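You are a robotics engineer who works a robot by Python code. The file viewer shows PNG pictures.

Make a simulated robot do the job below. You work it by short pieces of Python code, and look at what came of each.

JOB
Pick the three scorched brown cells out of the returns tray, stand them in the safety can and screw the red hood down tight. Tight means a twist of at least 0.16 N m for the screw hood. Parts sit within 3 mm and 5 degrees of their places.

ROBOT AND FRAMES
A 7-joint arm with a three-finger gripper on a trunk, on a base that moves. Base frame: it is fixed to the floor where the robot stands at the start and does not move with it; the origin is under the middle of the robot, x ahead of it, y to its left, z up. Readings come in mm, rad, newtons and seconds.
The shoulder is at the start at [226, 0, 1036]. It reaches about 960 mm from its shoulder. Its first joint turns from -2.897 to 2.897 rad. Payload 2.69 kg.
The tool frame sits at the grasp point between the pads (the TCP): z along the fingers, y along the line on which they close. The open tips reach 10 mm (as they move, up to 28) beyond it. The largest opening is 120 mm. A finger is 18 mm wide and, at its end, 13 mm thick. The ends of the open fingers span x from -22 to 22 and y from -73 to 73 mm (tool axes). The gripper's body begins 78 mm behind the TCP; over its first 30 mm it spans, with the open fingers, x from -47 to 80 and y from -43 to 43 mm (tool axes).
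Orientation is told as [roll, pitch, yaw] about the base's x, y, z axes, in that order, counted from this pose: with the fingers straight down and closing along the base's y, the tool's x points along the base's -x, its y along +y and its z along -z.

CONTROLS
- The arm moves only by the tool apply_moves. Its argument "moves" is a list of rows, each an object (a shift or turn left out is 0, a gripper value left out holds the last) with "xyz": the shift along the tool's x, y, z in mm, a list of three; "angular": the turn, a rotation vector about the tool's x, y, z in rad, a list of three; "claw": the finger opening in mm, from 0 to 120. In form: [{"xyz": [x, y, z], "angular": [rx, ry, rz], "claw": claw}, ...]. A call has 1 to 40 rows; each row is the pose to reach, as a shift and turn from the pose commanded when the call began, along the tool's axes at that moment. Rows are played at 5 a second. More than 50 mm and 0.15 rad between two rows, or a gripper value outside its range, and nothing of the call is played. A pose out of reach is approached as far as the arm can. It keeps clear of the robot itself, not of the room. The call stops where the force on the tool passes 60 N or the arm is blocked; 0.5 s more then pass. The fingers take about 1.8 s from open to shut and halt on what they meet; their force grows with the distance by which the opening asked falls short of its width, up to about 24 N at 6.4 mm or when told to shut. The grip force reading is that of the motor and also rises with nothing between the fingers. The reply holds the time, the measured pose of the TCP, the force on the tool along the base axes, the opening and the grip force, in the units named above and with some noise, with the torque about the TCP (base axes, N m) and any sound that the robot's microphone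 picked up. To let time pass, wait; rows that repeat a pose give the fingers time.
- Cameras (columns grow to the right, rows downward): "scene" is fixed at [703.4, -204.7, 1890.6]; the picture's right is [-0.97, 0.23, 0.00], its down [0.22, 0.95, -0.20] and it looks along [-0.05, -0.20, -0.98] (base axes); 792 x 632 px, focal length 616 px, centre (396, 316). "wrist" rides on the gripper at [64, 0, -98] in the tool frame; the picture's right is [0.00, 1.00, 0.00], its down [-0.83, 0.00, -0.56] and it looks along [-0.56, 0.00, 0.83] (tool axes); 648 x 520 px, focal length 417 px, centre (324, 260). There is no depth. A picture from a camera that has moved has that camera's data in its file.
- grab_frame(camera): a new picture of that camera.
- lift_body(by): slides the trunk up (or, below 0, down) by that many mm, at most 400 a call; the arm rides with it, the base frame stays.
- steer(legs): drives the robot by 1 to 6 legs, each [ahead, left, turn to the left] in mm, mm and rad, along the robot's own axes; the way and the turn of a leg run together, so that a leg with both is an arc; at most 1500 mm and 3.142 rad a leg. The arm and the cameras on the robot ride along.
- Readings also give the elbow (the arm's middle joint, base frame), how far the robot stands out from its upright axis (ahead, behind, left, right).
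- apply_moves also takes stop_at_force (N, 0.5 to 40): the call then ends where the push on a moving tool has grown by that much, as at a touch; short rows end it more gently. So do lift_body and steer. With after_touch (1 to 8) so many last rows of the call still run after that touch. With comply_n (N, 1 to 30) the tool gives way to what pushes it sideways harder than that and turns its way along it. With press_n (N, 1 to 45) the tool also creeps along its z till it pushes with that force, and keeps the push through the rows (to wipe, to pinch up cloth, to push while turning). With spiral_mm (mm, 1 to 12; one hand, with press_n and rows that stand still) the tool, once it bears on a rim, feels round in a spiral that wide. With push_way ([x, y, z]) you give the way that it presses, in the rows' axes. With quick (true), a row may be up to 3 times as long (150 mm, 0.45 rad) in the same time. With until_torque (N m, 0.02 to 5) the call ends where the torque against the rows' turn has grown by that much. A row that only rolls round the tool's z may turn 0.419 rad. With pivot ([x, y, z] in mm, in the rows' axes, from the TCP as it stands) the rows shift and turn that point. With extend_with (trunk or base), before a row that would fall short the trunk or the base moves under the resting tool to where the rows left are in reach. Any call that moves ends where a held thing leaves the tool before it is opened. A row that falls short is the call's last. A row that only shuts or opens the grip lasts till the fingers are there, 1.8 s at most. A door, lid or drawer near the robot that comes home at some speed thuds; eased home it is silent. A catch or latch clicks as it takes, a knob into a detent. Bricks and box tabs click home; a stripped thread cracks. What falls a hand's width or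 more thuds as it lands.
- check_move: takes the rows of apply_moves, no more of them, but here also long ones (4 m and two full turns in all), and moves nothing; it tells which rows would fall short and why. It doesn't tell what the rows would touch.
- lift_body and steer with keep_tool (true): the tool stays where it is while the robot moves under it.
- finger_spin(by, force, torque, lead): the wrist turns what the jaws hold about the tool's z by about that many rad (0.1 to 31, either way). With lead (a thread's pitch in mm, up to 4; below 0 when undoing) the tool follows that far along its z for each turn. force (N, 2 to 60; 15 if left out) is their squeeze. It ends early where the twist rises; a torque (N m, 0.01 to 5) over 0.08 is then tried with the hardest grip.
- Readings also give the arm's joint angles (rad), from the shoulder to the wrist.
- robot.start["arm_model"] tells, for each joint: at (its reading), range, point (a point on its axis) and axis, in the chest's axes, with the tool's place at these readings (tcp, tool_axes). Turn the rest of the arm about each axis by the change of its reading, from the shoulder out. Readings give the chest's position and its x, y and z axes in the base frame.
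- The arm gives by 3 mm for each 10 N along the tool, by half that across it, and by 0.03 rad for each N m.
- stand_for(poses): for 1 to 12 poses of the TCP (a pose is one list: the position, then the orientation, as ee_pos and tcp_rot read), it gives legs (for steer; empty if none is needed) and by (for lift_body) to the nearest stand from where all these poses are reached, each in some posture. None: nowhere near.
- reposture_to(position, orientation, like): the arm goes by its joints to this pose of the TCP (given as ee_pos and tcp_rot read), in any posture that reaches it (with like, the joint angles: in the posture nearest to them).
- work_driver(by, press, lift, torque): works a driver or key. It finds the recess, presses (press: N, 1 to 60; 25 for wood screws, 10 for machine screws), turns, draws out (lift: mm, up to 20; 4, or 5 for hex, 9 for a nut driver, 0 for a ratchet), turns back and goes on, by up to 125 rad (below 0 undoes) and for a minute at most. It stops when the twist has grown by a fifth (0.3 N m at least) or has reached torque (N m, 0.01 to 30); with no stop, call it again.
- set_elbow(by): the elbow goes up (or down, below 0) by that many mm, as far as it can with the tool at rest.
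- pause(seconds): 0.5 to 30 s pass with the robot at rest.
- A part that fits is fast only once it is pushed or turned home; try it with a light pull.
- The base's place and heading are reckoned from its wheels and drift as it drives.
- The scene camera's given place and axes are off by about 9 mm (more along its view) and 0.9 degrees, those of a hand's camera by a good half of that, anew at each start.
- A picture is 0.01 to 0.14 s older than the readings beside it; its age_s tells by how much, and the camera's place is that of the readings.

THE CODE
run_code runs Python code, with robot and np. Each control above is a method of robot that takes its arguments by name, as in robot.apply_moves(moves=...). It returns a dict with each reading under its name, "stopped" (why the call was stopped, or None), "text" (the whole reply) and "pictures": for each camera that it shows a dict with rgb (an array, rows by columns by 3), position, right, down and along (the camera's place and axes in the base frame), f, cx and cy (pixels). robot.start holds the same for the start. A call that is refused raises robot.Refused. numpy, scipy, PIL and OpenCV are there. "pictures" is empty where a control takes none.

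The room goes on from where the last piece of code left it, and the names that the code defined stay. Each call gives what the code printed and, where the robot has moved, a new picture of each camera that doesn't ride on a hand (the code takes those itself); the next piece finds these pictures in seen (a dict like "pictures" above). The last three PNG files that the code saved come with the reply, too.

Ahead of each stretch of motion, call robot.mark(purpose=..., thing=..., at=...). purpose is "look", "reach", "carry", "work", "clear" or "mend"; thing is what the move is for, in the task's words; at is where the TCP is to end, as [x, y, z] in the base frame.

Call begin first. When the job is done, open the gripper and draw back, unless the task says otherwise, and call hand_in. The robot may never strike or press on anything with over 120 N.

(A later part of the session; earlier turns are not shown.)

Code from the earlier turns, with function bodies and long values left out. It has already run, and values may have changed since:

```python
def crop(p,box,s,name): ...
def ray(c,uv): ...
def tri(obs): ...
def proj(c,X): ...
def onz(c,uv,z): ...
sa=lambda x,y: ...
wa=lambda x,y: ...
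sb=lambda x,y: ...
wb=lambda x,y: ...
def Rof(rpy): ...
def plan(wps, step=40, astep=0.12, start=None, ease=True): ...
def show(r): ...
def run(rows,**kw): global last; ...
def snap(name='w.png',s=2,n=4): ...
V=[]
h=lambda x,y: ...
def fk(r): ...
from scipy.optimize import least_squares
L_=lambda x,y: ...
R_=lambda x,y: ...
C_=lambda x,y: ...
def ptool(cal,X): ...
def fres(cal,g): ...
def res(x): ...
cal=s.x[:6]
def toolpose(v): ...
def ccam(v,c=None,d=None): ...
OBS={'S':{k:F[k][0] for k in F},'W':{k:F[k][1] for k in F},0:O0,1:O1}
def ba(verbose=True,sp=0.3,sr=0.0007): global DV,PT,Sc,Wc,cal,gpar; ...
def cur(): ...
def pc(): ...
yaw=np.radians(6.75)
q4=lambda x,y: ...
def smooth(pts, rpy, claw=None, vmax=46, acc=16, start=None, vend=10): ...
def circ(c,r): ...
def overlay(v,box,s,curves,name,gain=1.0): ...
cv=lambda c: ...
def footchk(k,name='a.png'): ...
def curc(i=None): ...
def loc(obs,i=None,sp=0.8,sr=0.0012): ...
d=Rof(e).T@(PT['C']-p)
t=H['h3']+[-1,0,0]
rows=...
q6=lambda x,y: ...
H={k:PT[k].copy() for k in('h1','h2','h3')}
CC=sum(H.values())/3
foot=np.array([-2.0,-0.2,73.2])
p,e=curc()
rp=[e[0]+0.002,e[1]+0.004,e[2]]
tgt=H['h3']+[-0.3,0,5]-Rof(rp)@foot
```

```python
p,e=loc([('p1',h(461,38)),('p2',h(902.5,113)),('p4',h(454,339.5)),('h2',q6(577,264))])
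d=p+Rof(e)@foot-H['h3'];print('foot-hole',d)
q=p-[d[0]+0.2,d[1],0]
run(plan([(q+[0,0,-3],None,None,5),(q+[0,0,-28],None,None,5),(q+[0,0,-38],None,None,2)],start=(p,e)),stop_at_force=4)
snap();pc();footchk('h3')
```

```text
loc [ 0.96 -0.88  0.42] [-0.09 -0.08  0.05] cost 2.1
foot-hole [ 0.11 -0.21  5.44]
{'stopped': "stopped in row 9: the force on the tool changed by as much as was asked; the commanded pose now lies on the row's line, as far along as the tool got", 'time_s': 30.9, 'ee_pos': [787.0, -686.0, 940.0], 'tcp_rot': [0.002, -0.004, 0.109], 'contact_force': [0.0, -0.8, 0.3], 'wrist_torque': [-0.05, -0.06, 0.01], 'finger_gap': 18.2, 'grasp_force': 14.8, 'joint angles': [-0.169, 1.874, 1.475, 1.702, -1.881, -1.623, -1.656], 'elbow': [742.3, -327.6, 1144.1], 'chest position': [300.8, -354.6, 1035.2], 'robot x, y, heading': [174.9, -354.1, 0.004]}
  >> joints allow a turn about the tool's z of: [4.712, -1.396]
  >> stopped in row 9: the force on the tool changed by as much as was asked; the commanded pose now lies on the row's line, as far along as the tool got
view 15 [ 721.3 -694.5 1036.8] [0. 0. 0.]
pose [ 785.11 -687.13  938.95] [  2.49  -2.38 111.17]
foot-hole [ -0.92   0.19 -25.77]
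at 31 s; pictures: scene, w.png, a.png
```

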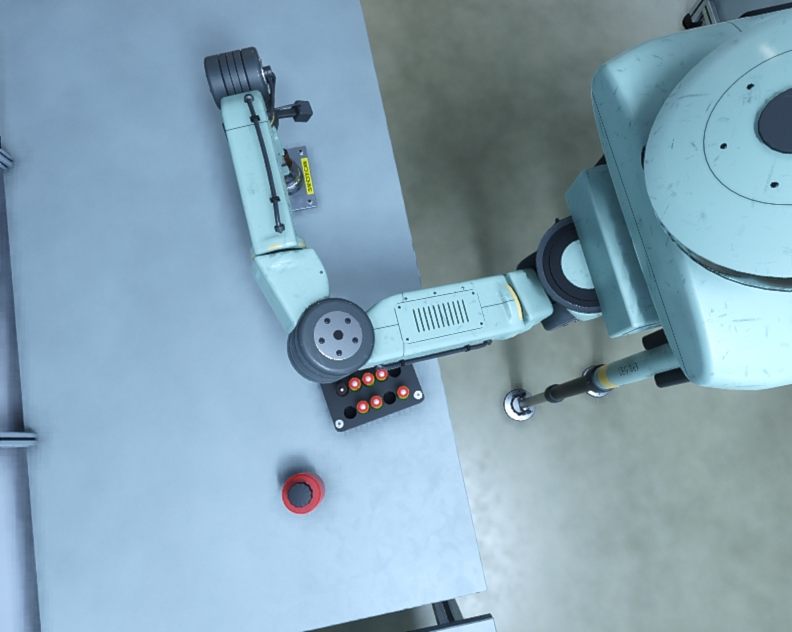

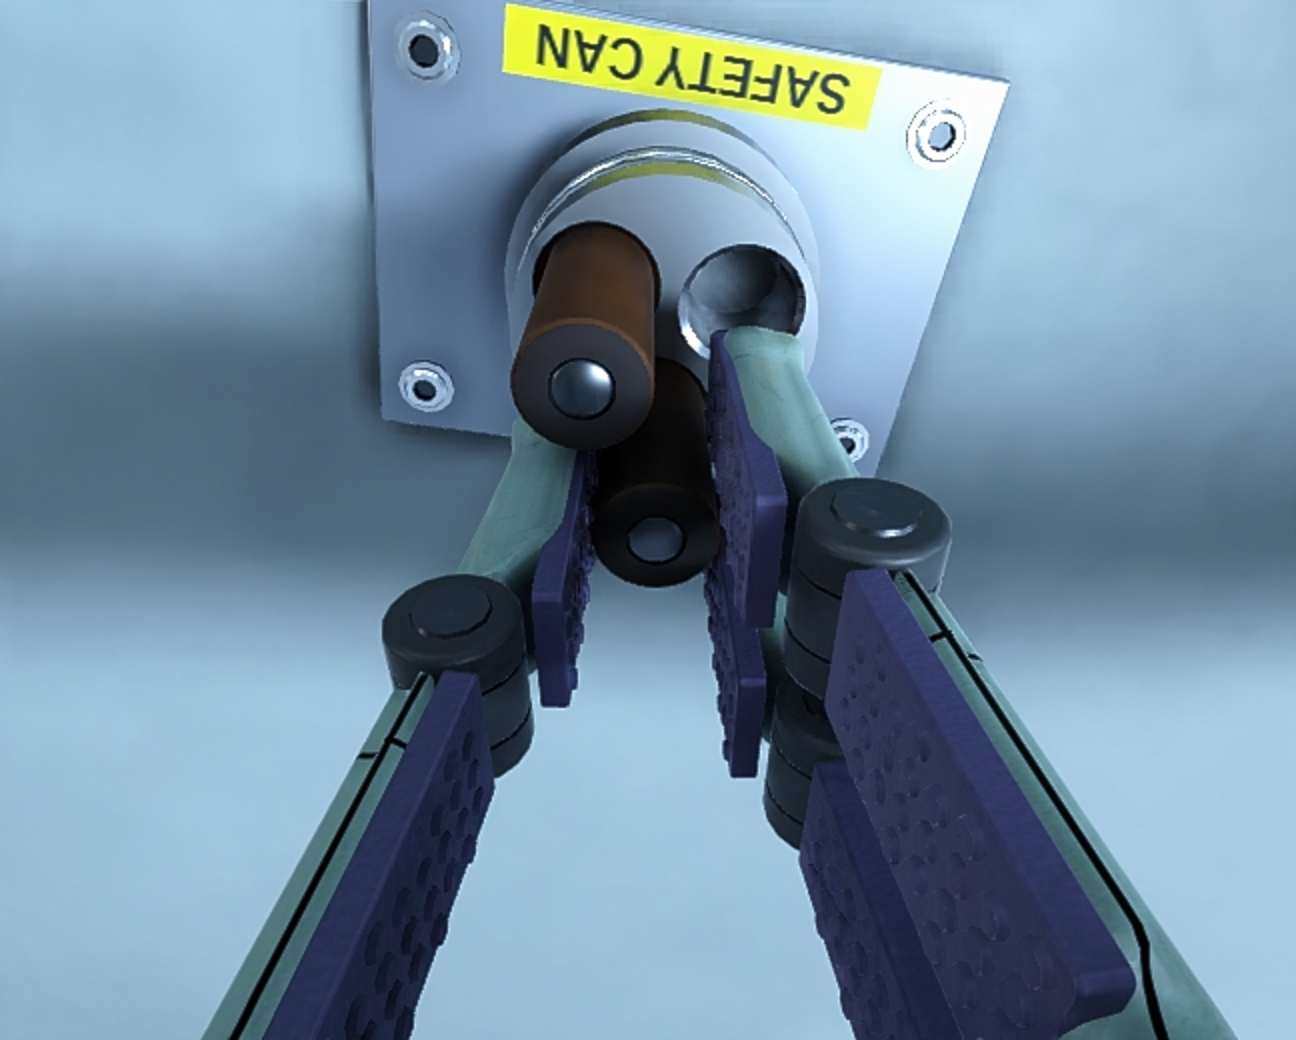

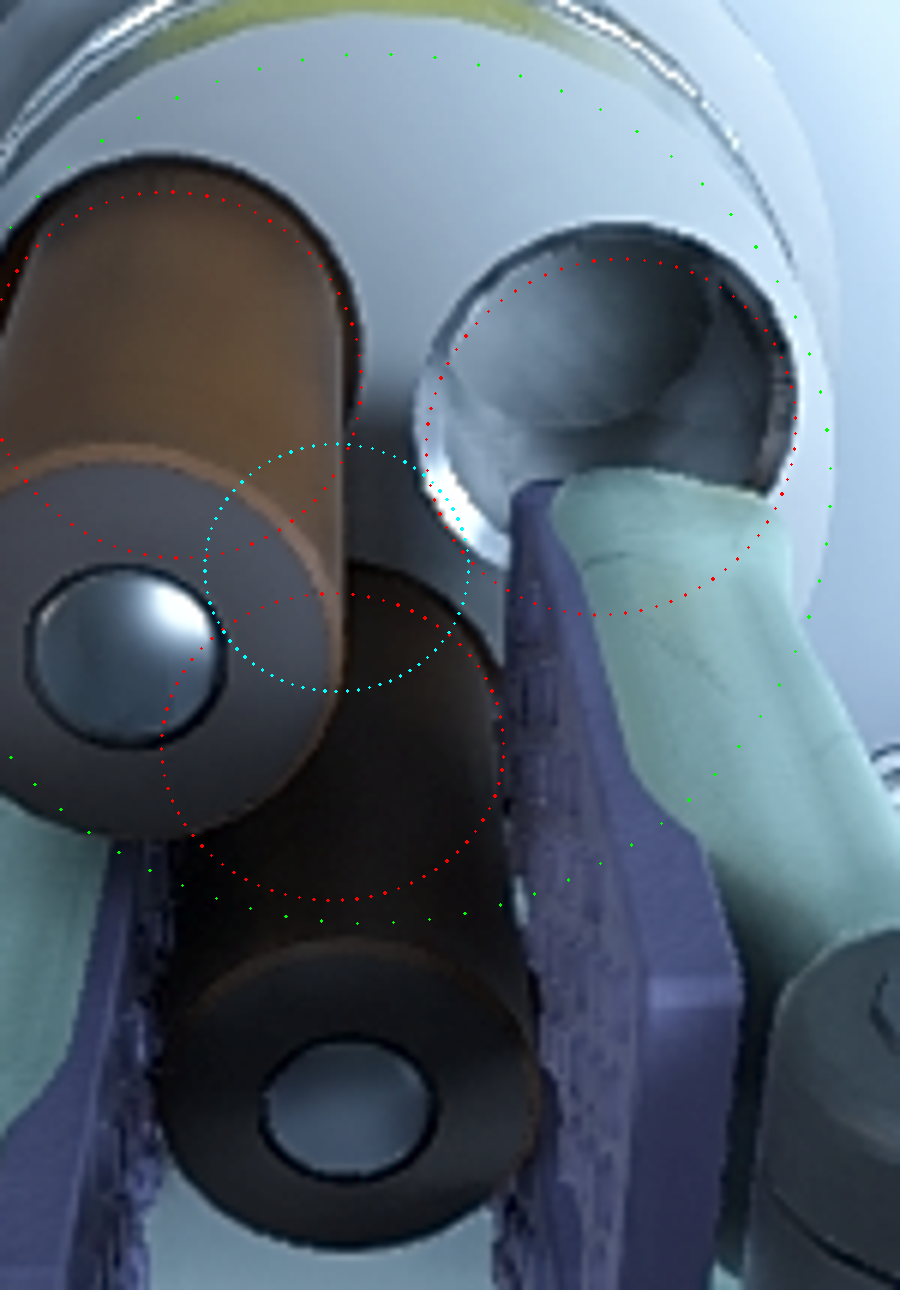

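```python
robot.mark(purpose='clear',thing='second scorched brown cell',at=[786,-687,975])
run([{'claw':26}])
snap(None);crop(V[-1],(240,85,420,300),4,'a.png')
B=PT['B']
robot.mark(purpose='reach',thing='third scorched brown cell',at=[754,-290.7,937])
p,e=cur()
run(smooth([p+[0,0,30],p+[-1,8,44],p+[-3,35,52],[B[0]+3,B[1]-36,982],[B[0]+0.5,B[1]-7,974],[B[0],B[1]-0.8,960]],[0,0,yaw-0.002],acc=14))
snap();pc()
```

```text
{'stopped': None, 'time_s': 31.6, 'ee_pos': [787.7, -685.4, 939.9], 'tcp_rot': [0.003, 0.009, 0.107], 'contact_force': [0.8, -0.1, -0.4], 'wrist_torque': [-0.02, 0.01, 0.0], 'finger_gap': 26.0, 'grasp_force': 0.0, 'joint angles': [-0.169, 1.871, 1.475, 1.693, -1.887, -1.63, -1.649], 'elbow': [744.3, -330.5, 1144.6], 'chest position': [300.8, -354.5, 1035.2], 'robot x, y, heading': [174.9, -354.1, 0.004]}
  >> mean force: [0.22, -0.69, 0.04]
  >> joints allow a turn about the tool's z of: [4.712, -1.396]
view 16 [ 723.9 -693.8 1037.9] [0. 0. 0.]
{'stopped': None, 'time_s': 34.5, 'ee_pos': [755.9, -291.2, 960.3], 'tcp_rot': [0.0, -0.004, 0.114], 'contact_force': [-0.5, -0.3, 0.1], 'wrist_torque': [-0.03, -0.02, 0.0], 'finger_gap': 26.0, 'grasp_force': 0.0, 'joint angles': [-1.307, 1.78, 1.204, 2.19, -1.953, -1.735, -1.063], 'elbow': [521.4, -23.5, 1121.0], 'chest position': [300.9, -354.5, 1035.7], 'robot x, y, heading': [174.9, -354.1, 0.004]}
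  >> joints allow a turn about the tool's z of: [4.014, -1.396]
view 17 [ 691.7 -299.1 1056.9] [0. 0. 0.]
pose [ 755.51 -291.38  959.08] [  1.66  -2.82 117.8 ]
at 35 s; pictures: scene, a.png, w.png
```

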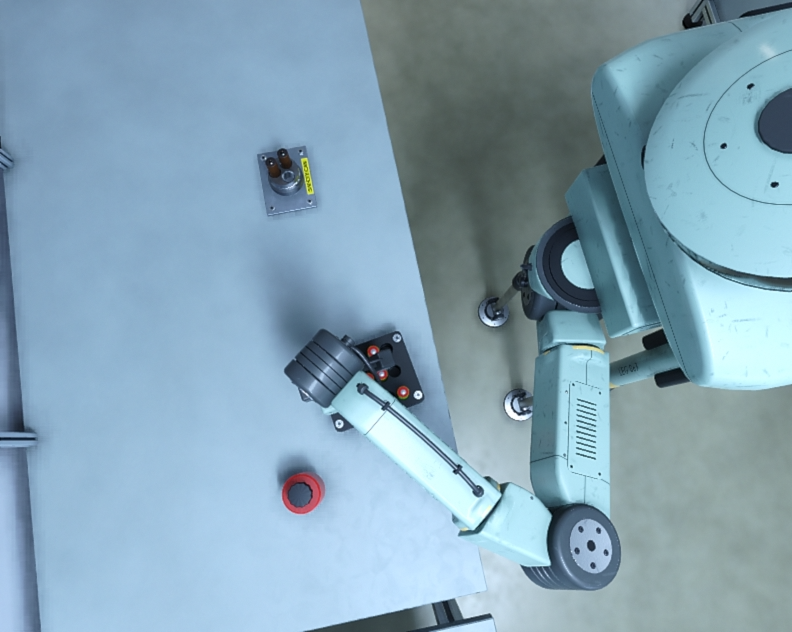

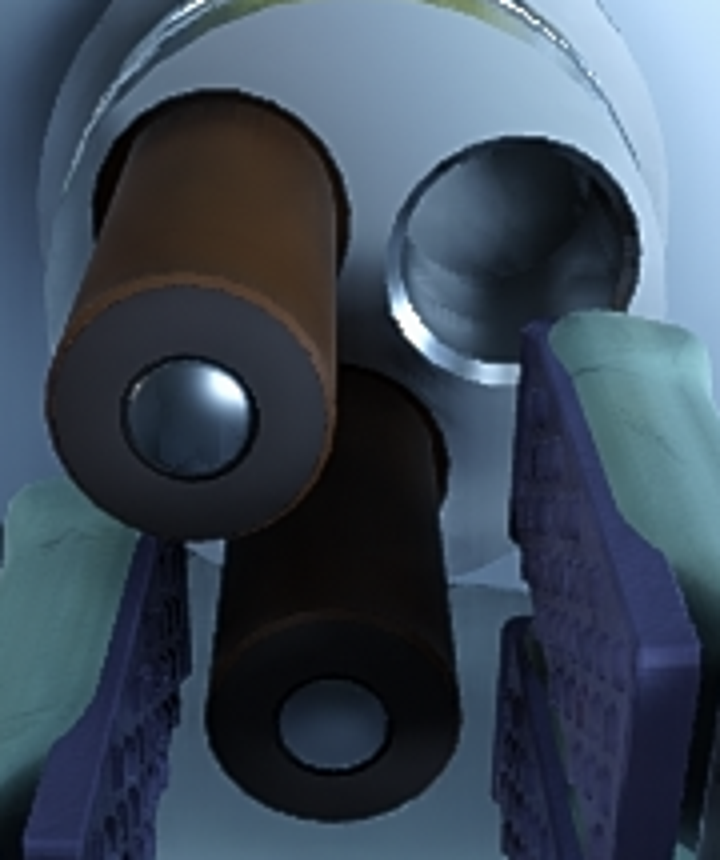

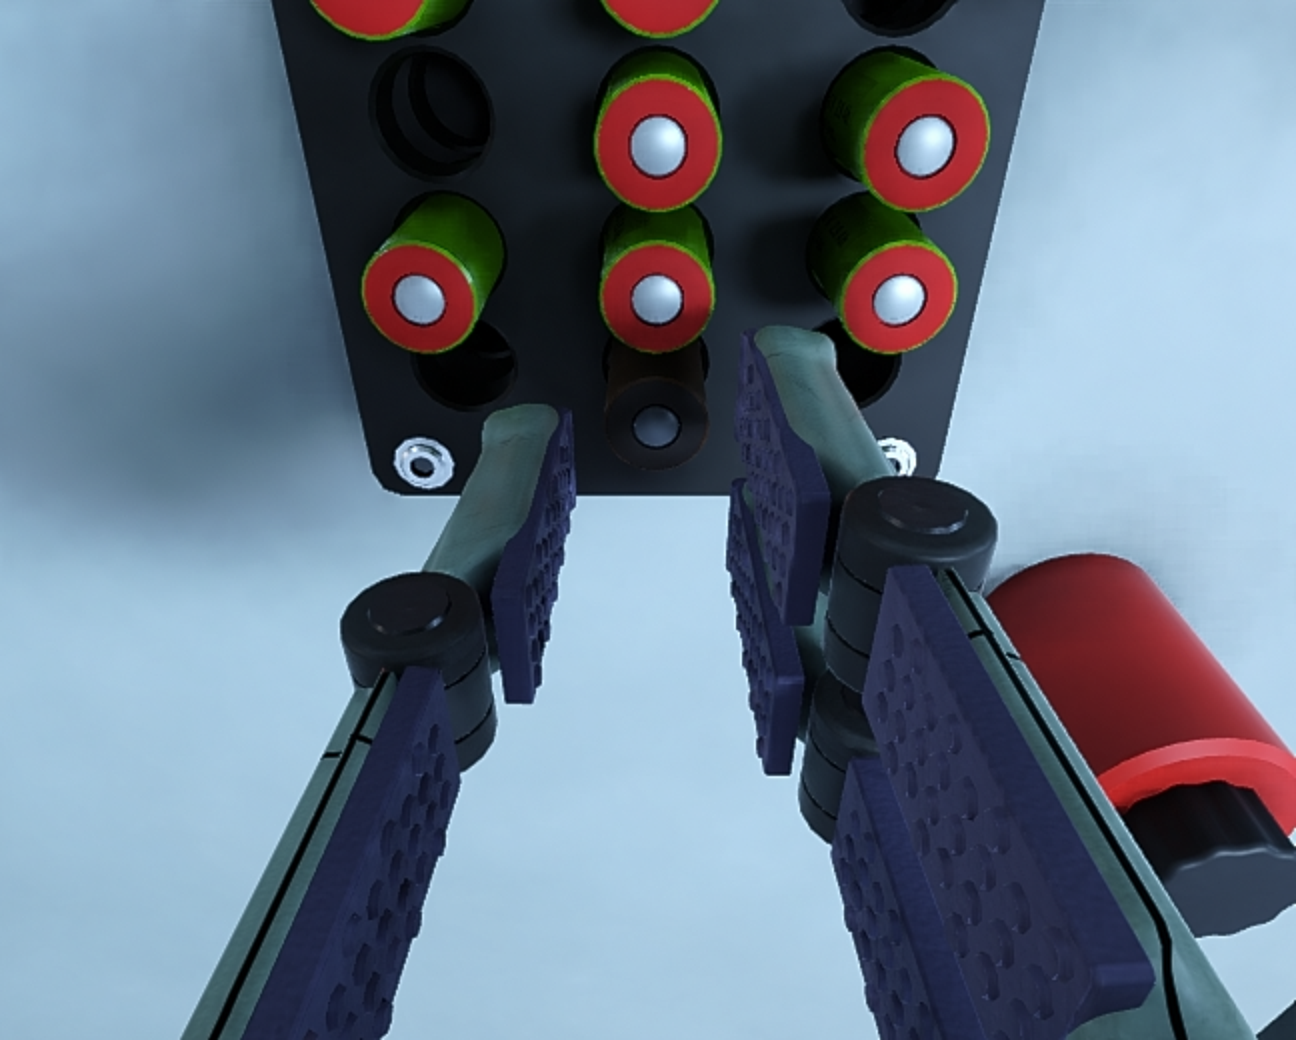

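```python
OBS[17]={'B':h(656,426),'g23':h(657,299),'g22':h(658,146),'g13':h(419.5,299.5),'g32':h(925,146),'g33':h(899,299),'s3':h(424,462)}
ba(False,sp=0.7,sr=0.001)
p,e=curc();B=PT['B'];print(B,'B in tool',Rof(e).T@(B-p))
t=B+[-0.3,-0.3,0]
run(plan([([t[0],t[1],B[2]+31],None,None,20),([t[0],t[1],B[2]+16.5],None,None,8)],start=(p,e)),stop_at_force=6)
snap();pc();crop(V[-1],(220,120,440,400),4,'a.png')
```

```text
cost 51.92900205752697 cal [ 3.38 -0.36  7.6 ] [ 4.96 -0.2  -1.09] sd [0.24 0.21 0.35] [1.39 1.6  1.33] g [45.71 28.03 12.99  9.    0.05  1.97]
ds [-2.49  4.22  9.38] [13.07 10.99 -5.09] dw [-0.89  2.77 -0.06] [-1.17  0.56  0.58]
 dv 0 [ 0.47 -0.79  0.11] [-0.5  -0.33 -0.41]
 dv 1 [-0.84  0.13 -0.13] [ 0.16  0.57 -0.01]
 dv 2 [0.08 0.19 0.06] [ 0.41 -0.04 -0.42]
 dv 3 [ 0.44 -0.34 -0.1 ] [-0.18 -0.04 -0.26]
 dv 5 [-0.11 -0.22  0.  ] [ 0.11 -0.13  0.01]
 dv 6 [ 0.66  0.64 -0.71] [ 0.22 -0.14 -0.36]
 dv 10 [ 0.15 -0.01 -0.56] [ 0.22 -0.01 -0.  ]
 dv 13 [-0.1   0.14  1.03] [0.12 0.14 0.15]
 dv 17 [-0.88  0.15  0.41] [-0.1  -0.02  0.37]
 rms S 0.28; rms W 0.17; rms 0 0.17; rms 1 0.22; rms 2 0.19; rms 3 0.24; rms 5 0.18; rms 6 0.19; rms 10 0.19; rms 13 0.17; rms 17 0.2;
[ 754.66 -290.67  919.55] B in tool [ 0.02  0.49 39.94]
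{'stopped': None, 'time_s': 36.0, 'ee_pos': [755.4, -290.5, 936.7], 'tcp_rot': [0.0, -0.004, 0.115], 'contact_force': [0.3, -0.9, -0.7], 'wrist_torque': [-0.01, 0.0, 0.02], 'finger_gap': 26.0, 'grasp_force': 0.1, 'joint angles': [-1.312, 1.747, 1.251, 2.22, -1.901, -1.712, -1.07], 'elbow': [522.0, -21.4, 1108.6], 'chest position': [300.8, -354.5, 1035.7], 'robot x, y, heading': [174.9, -354.1, 0.004]}
  >> joints allow a turn about the tool's z of: [4.014, -1.571]
view 18 [ 690.6 -298.  1033.3] [0. 0. 0.]
pose [ 754.5  -290.2   935.55] [  1.02  -3.84 119.96]
at 36 s; pictures: scene, w.png, a.png
```

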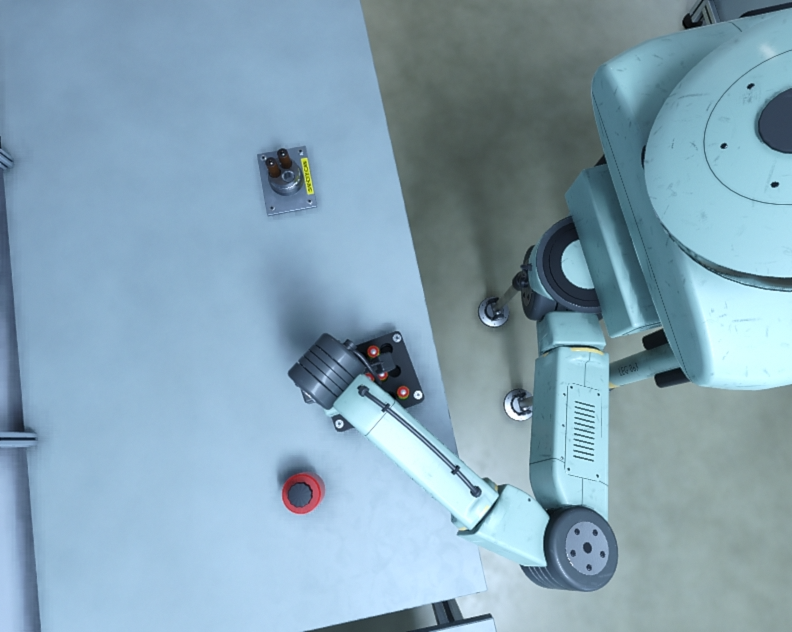

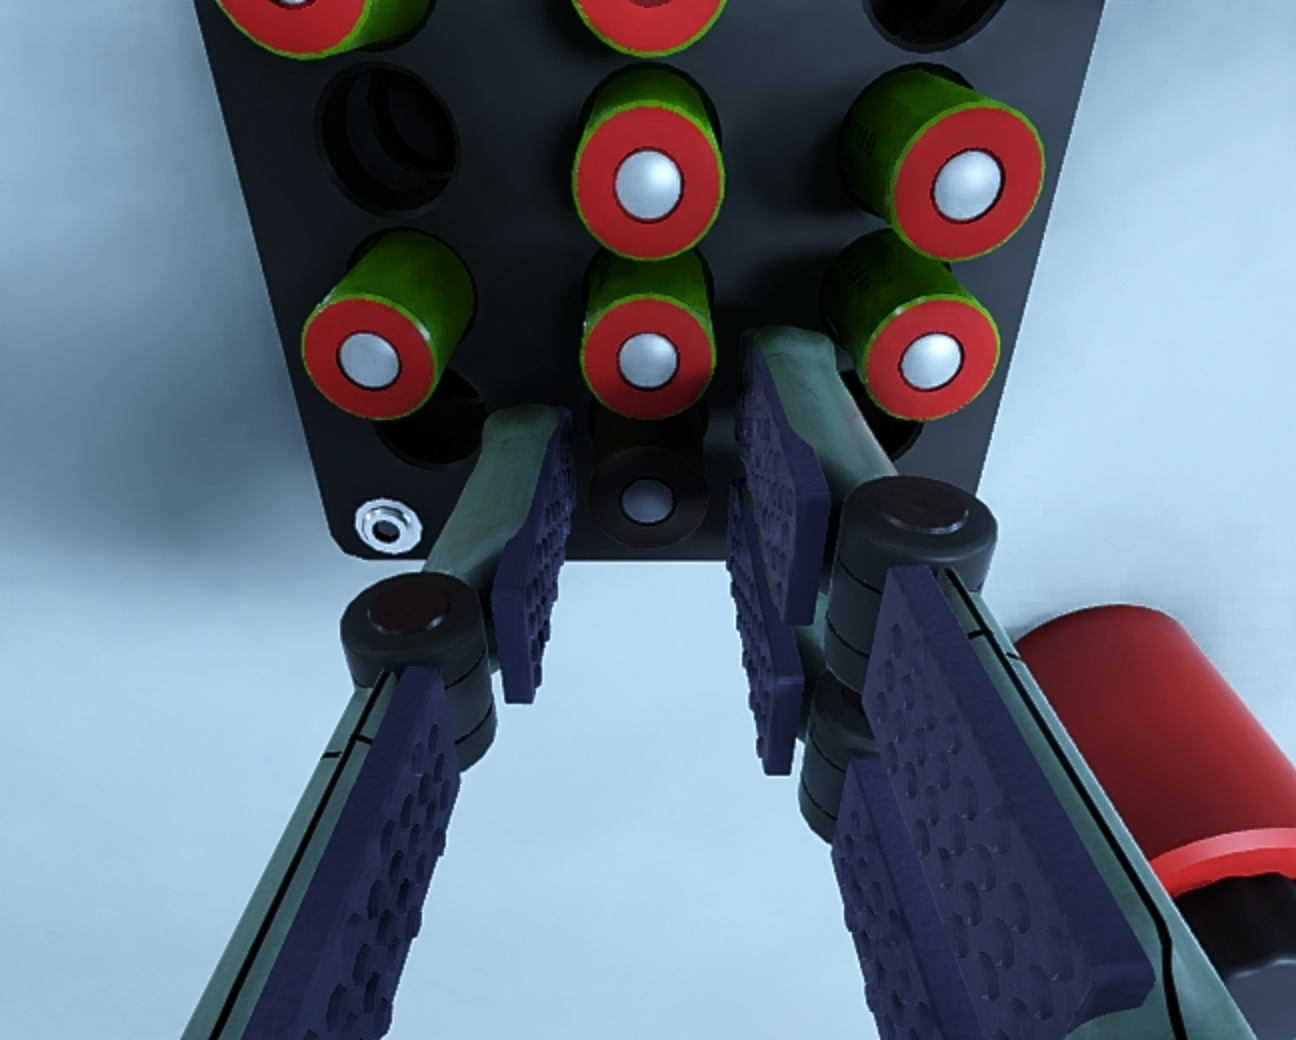

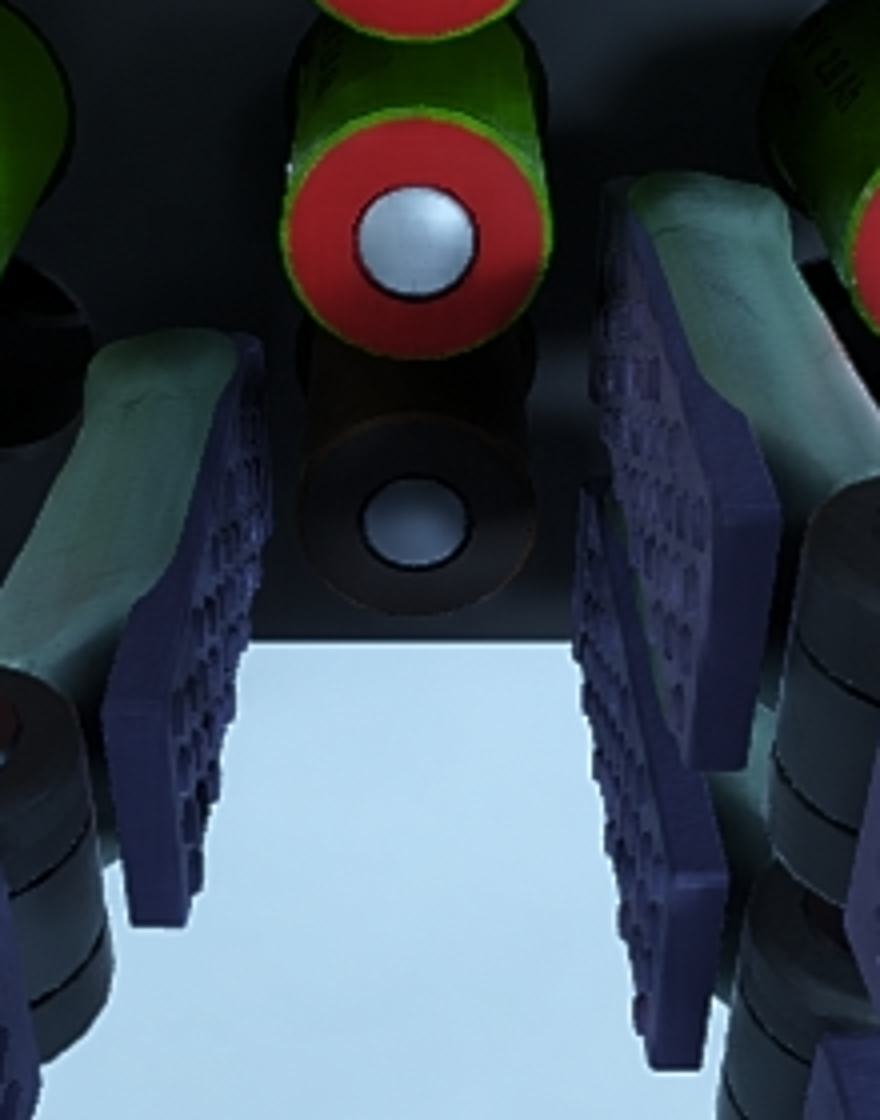

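```python
p,e=loc([('B',q4(415,523)),('g23',q4(416,241)),('g22',h(648.5,185.5)),('g13',h(369,360)),('g32',h(968,185)),('g33',h(931.5,360.5)),('s3',h(388.5,525.5))])
d=Rof(e).T@(PT['B']-p);print('B in tool',d);dB=d
run([{'xyz':[float(d[0]*0.6),float(d[1]-0.2),0],'claw':12.5}]*3)
snap(None);pc();crop(V[-1],(220,120,440,400),4,'a.png')
```

```text
loc [-0.28  0.33  0.02] [-0.01  0.19 -0.06] cost 3.46
B in tool [-0.28 -0.87 16.02]
{'stopped': None, 'time_s': 36.6, 'ee_pos': [754.9, -292.4, 937.3], 'tcp_rot': [0.002, -0.004, 0.115], 'contact_force': [-0.9, 0.2, 0.4], 'wrist_torque': [0.02, -0.01, 0.01], 'finger_gap': 17.7, 'grasp_force': 15.8, 'joint angles': [-1.311, 1.747, 1.251, 2.222, -1.902, -1.71, -1.073], 'elbow': [522.1, -20.2, 1109.1], 'chest position': [300.9, -354.5, 1035.7], 'robot x, y, heading': [174.9, -354.1, 0.004]}
  >> mean force: [-0.16, 0.38, 0.05]
  >> joints allow a turn about the tool's z of: [4.014, -1.571]
view 19 [ 690.1 -299.3 1033.3] [0. 0. 0.]
pose [ 753.95 -291.58  935.51] [  0.23  -3.25 119.98]
at 37 s; pictures: scene, a.png
```

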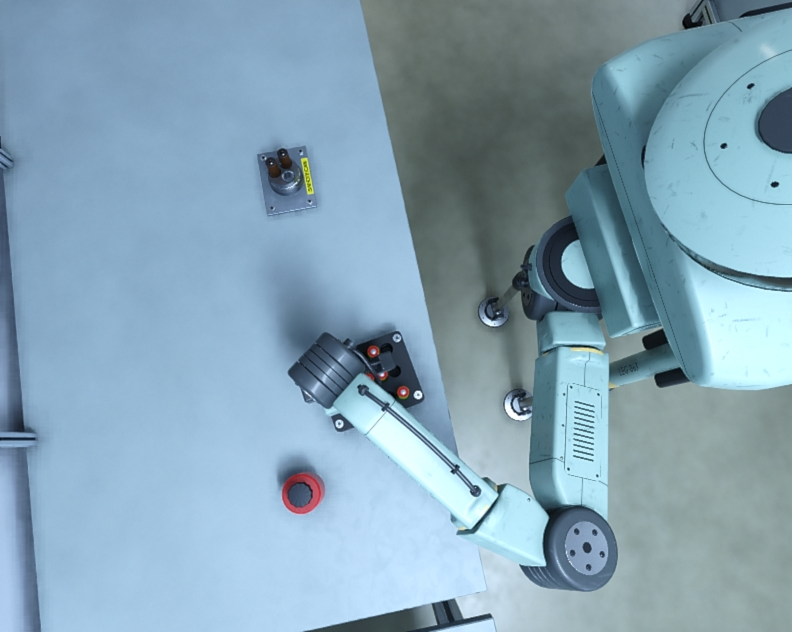

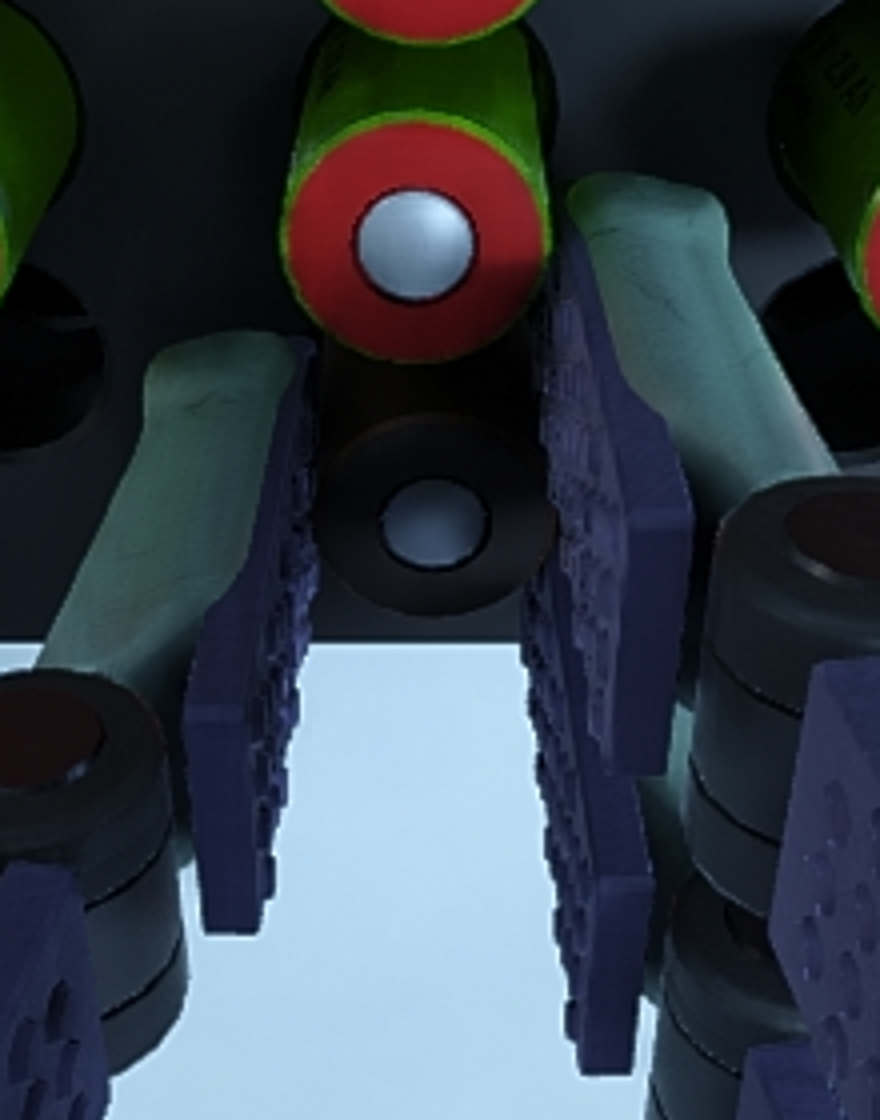

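```python
p,e=cur();H={k:PT[k].copy() for k in('h1','h2','h3')};CC=sum(H.values())/3
t=H['h2']+[-0.5,1.5,0]
robot.mark(purpose='carry',thing='third scorched brown cell to the safety can',at=[767,-673.6,960])
rows=plan([(p+[0,0,5],None,None),(p+[0,0,15],None,None),(p+[0,0,30],None,None),(p+[0,0,50],None,None),(p+[0,0,75],None,None),(p+[1,-20,89],None,None),(p+[2,-55,92],None,None),
 ([t[0]-1,t[1]+40,1024],[0.003,0,yaw],None,44),([t[0],t[1]+12,1019],None,None),([t[0],t[1]+1,1009],None,None),([t[0],t[1],999],None,None),([t[0],t[1],993],None,None)],start=(p,e))
run(rows);snap();pc()
foot=np.array([-0.4,-0.2,81.]);footchk('h2')
```

```text
{'stopped': None, 'time_s': 40.6, 'ee_pos': [764.9, -673.7, 994.6], 'tcp_rot': [0.001, 0.002, 0.108], 'contact_force': [0.0, 0.1, 0.0], 'wrist_torque': [0.02, 0.02, 0.01], 'finger_gap': 17.7, 'grasp_force': 16.3, 'joint angles': [-0.208, 1.948, 1.381, 1.726, -1.977, -1.689, -1.682], 'elbow': [734.9, -316.4, 1174.7], 'chest position': [300.9, -354.6, 1035.3], 'robot x, y, heading': [174.9, -354.1, 0.002]}
  >> joints allow a turn about the tool's z of: [4.712, -1.396]
view 20 [ 700.  -680.5 1092.3] [0. 0. 0.]
pose [ 763.44 -673.    994.22] [  2.67   1.21 113.56]
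foot-hole [-3.09  0.74 21.61]
at 41 s; pictures: scene, w.png, a.png
```

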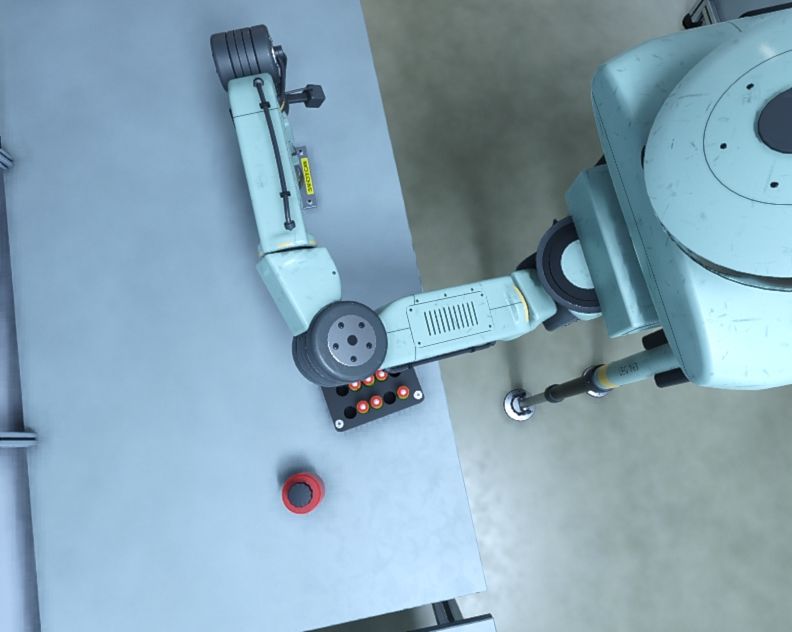

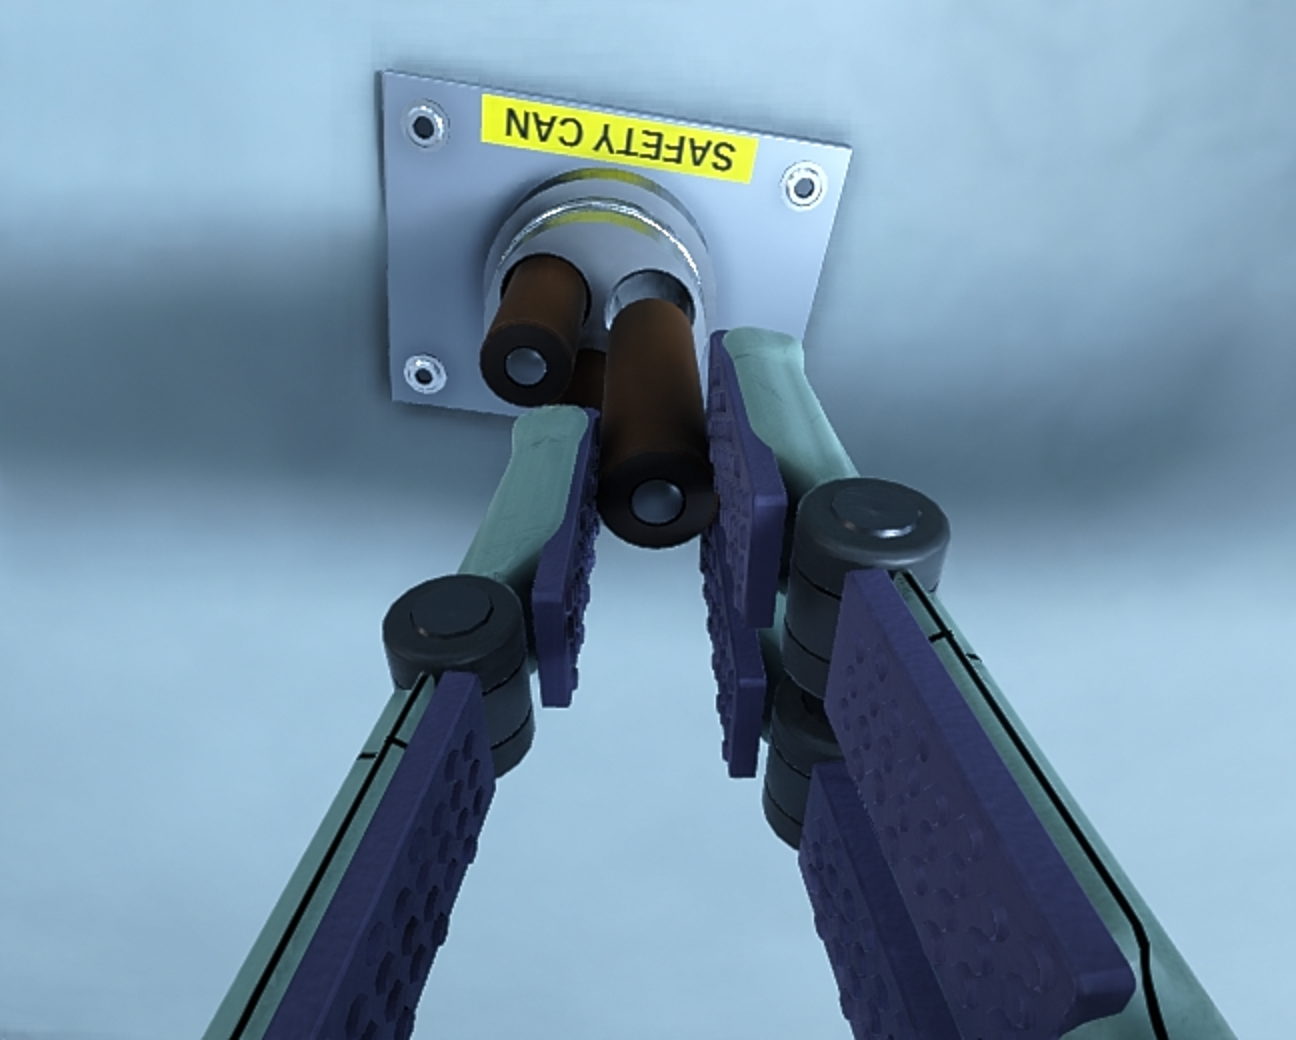

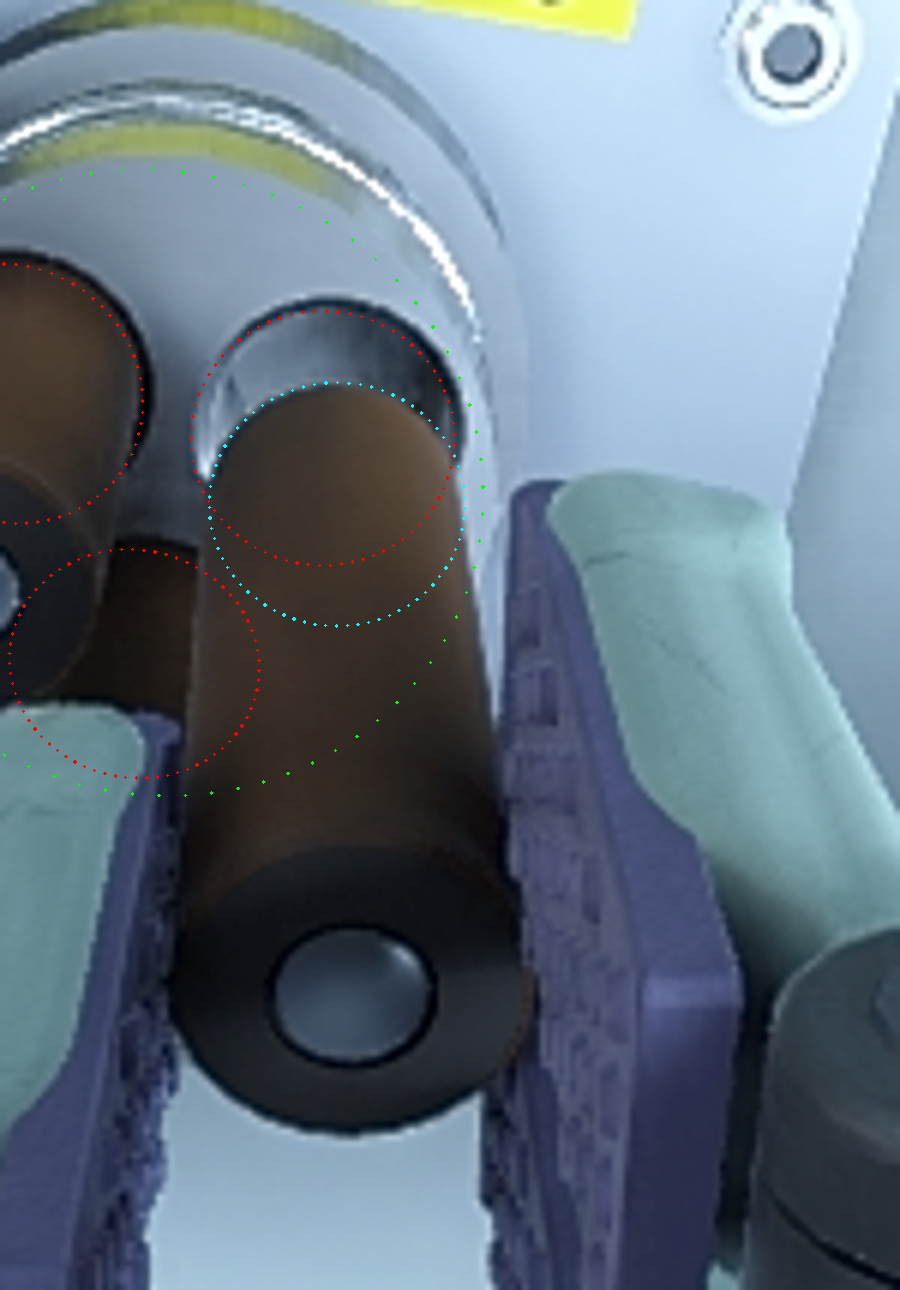

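```python
foot=np.array([-0.4,-0.5,81.])
p,e=loc([('p1',h(425,124)),('p2',h(803.5,186)),('p4',h(424.5,373.5)),('h2',q6(331,428))])
print('foot-hole',p+Rof(e)@foot-H['h2'])
rp=[e[0]+0.004,e[1],e[2]]
tgt=H['h2']+[-0.4,0,4]-Rof(rp)@foot;print(tgt)
run(plan([(tgt+[0,0,6],rp,None),(tgt,None,None)],start=(p,e)))
snap();pc();footchk('h2')
```

```text
loc [ 0.84 -0.61  0.64] [-0.4  -0.11  0.2 ] cost 1.81
foot-hole [-2.21 -0.2  22.25]
[ 766.13 -673.74  976.62]
{'stopped': None, 'time_s': 41.4, 'ee_pos': [766.0, -673.7, 974.3], 'tcp_rot': [0.01, -0.001, 0.105], 'contact_force': [0.2, -0.6, -1.2], 'wrist_torque': [-0.02, 0.01, 0.02], 'finger_gap': 17.7, 'grasp_force': 16.1, 'joint angles': [-0.208, 1.923, 1.407, 1.747, -1.948, -1.672, -1.689], 'elbow': [739.3, -315.4, 1163.4], 'chest position': [300.9, -354.5, 1035.3], 'robot x, y, heading': [174.9, -354.1, 0.004]}
  >> joints allow a turn about the tool's z of: [4.712, -1.396]
view 21 [ 700.6 -678.9 1073.6] [0. 0. 0.]
pose [ 764.11 -670.64  975.63] [ 11.16  -0.32 112.29]
foot-hole [-2.35  3.5   3.01]
at 41 s; pictures: scene, w.png, a.png
```

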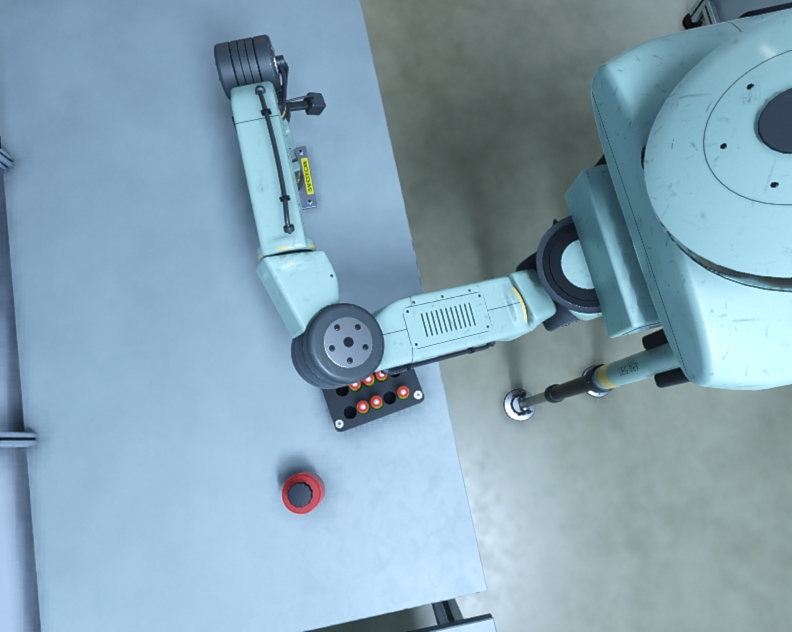

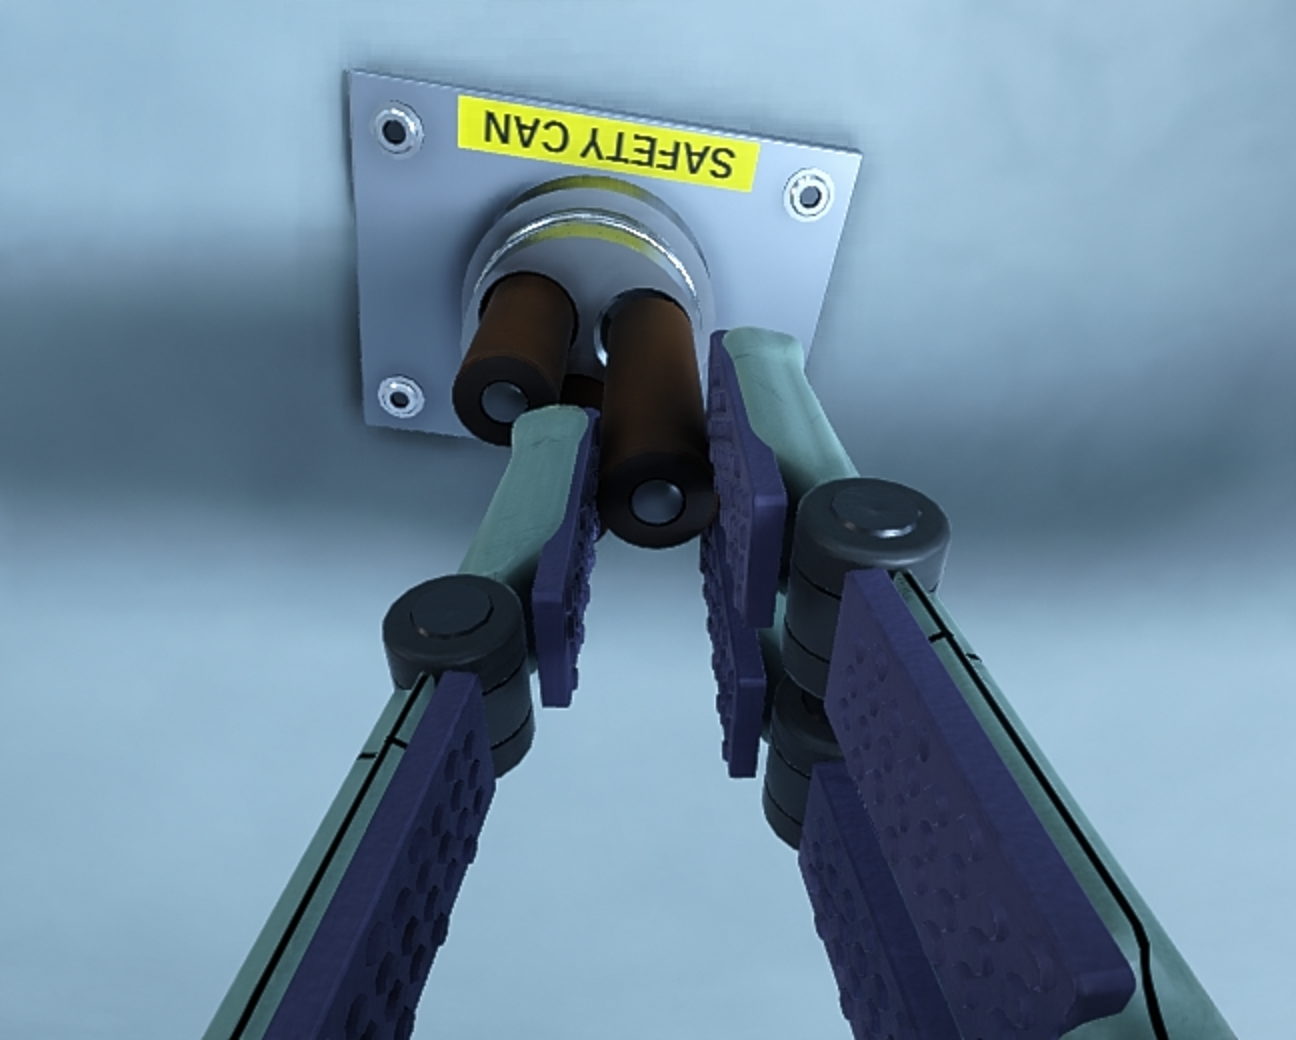

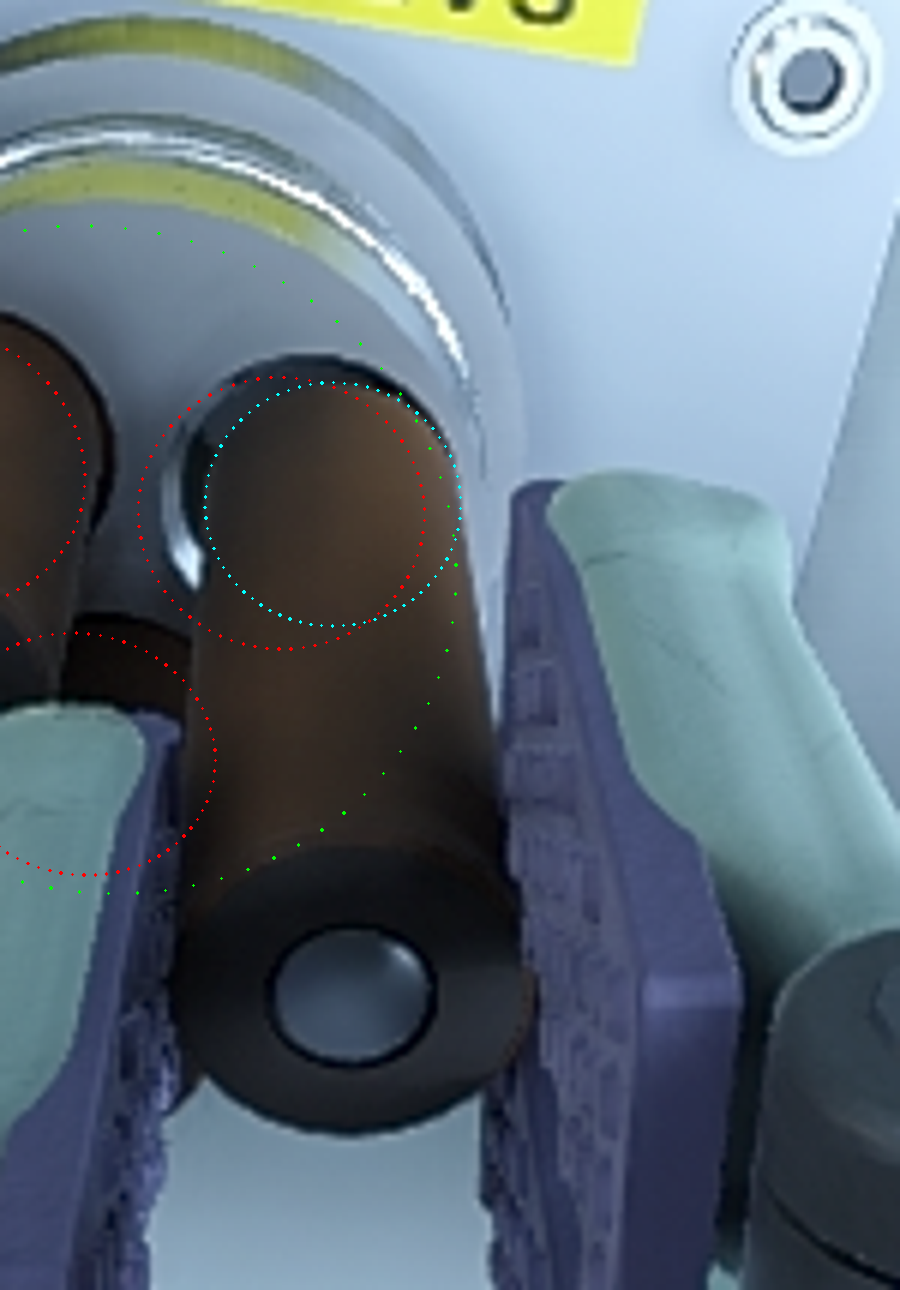

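```python
p,e=loc([('p1',h(398,128)),('p2',h(809,195.5)),('p4',h(401,396)),('h2',q6(309,491))],sp=1.2)
d=p+Rof(e)@foot-H['h2'];print('foot-hole',d,p)
loc([('p1',h(426,48)),('p2',h(937,133)),('p4',h(426,386))],i=15,sp=1.2)
cc=lambda i:ccam(V[i],cal,DV.get(i))
c1,err=tri([(cc(13),q6(199,399)),(cc(14),q6(182,423)),(cc(15),q6(127,656)),(cc(20),h(526,366)),(cc(21),h(504,402))]);print('cell1 top',c1,err)
q=p-[d[0],d[1],0]
zend=c1[2]+28+1.0;print(zend)
run(plan([(q+[0,0,-0.7],None,None,5),(q+[0,0,-2.5],None,None,5),([q[0],q[1],zend+2],None,None,4),([q[0],q[1],zend],None,None,4)],start=(p,e)),stop_at_force=4)
snap();pc();footchk('h2')
```

```text
loc [ 1.8  -1.98  0.62] [-0.78  0.2   1.09] cost 7.61
foot-hole [-0.56  1.46  3.62] [ 765.91 -672.62  976.24]
loc [1.41 0.31 1.84] [ 0.08 -0.02 -0.18] cost 2.32
cell1 top [ 763.14 -697.91  938.39] [0.66, 0.85, 0.29, 0.14, 0.06]
967.3937072968865
{'stopped': None, 'time_s': 42.7, 'ee_pos': [768.0, -673.9, 966.1], 'tcp_rot': [0.008, -0.001, 0.105], 'contact_force': [-0.6, 0.9, -1.7], 'wrist_torque': [0.03, -0.03, 0.0], 'finger_gap': 17.7, 'grasp_force': 15.7, 'joint angles': [-0.204, 1.909, 1.417, 1.751, -1.932, -1.662, -1.691], 'elbow': [739.2, -317.3, 1158.8], 'chest position': [300.9, -354.5, 1035.3], 'robot x, y, heading': [174.9, -354.1, 0.004]}
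  >> joints allow a turn about the tool's z of: [4.712, -1.396]
view 22 [ 702.7 -682.6 1064.6] [0. 0. 0.]
pose [ 766.36 -674.35  966.73] [  9.78  -1.94 114.  ]
foot-hole [ 0.05 -0.3  -5.89]
at 43 s; pictures: scene, w.png, a.png
```

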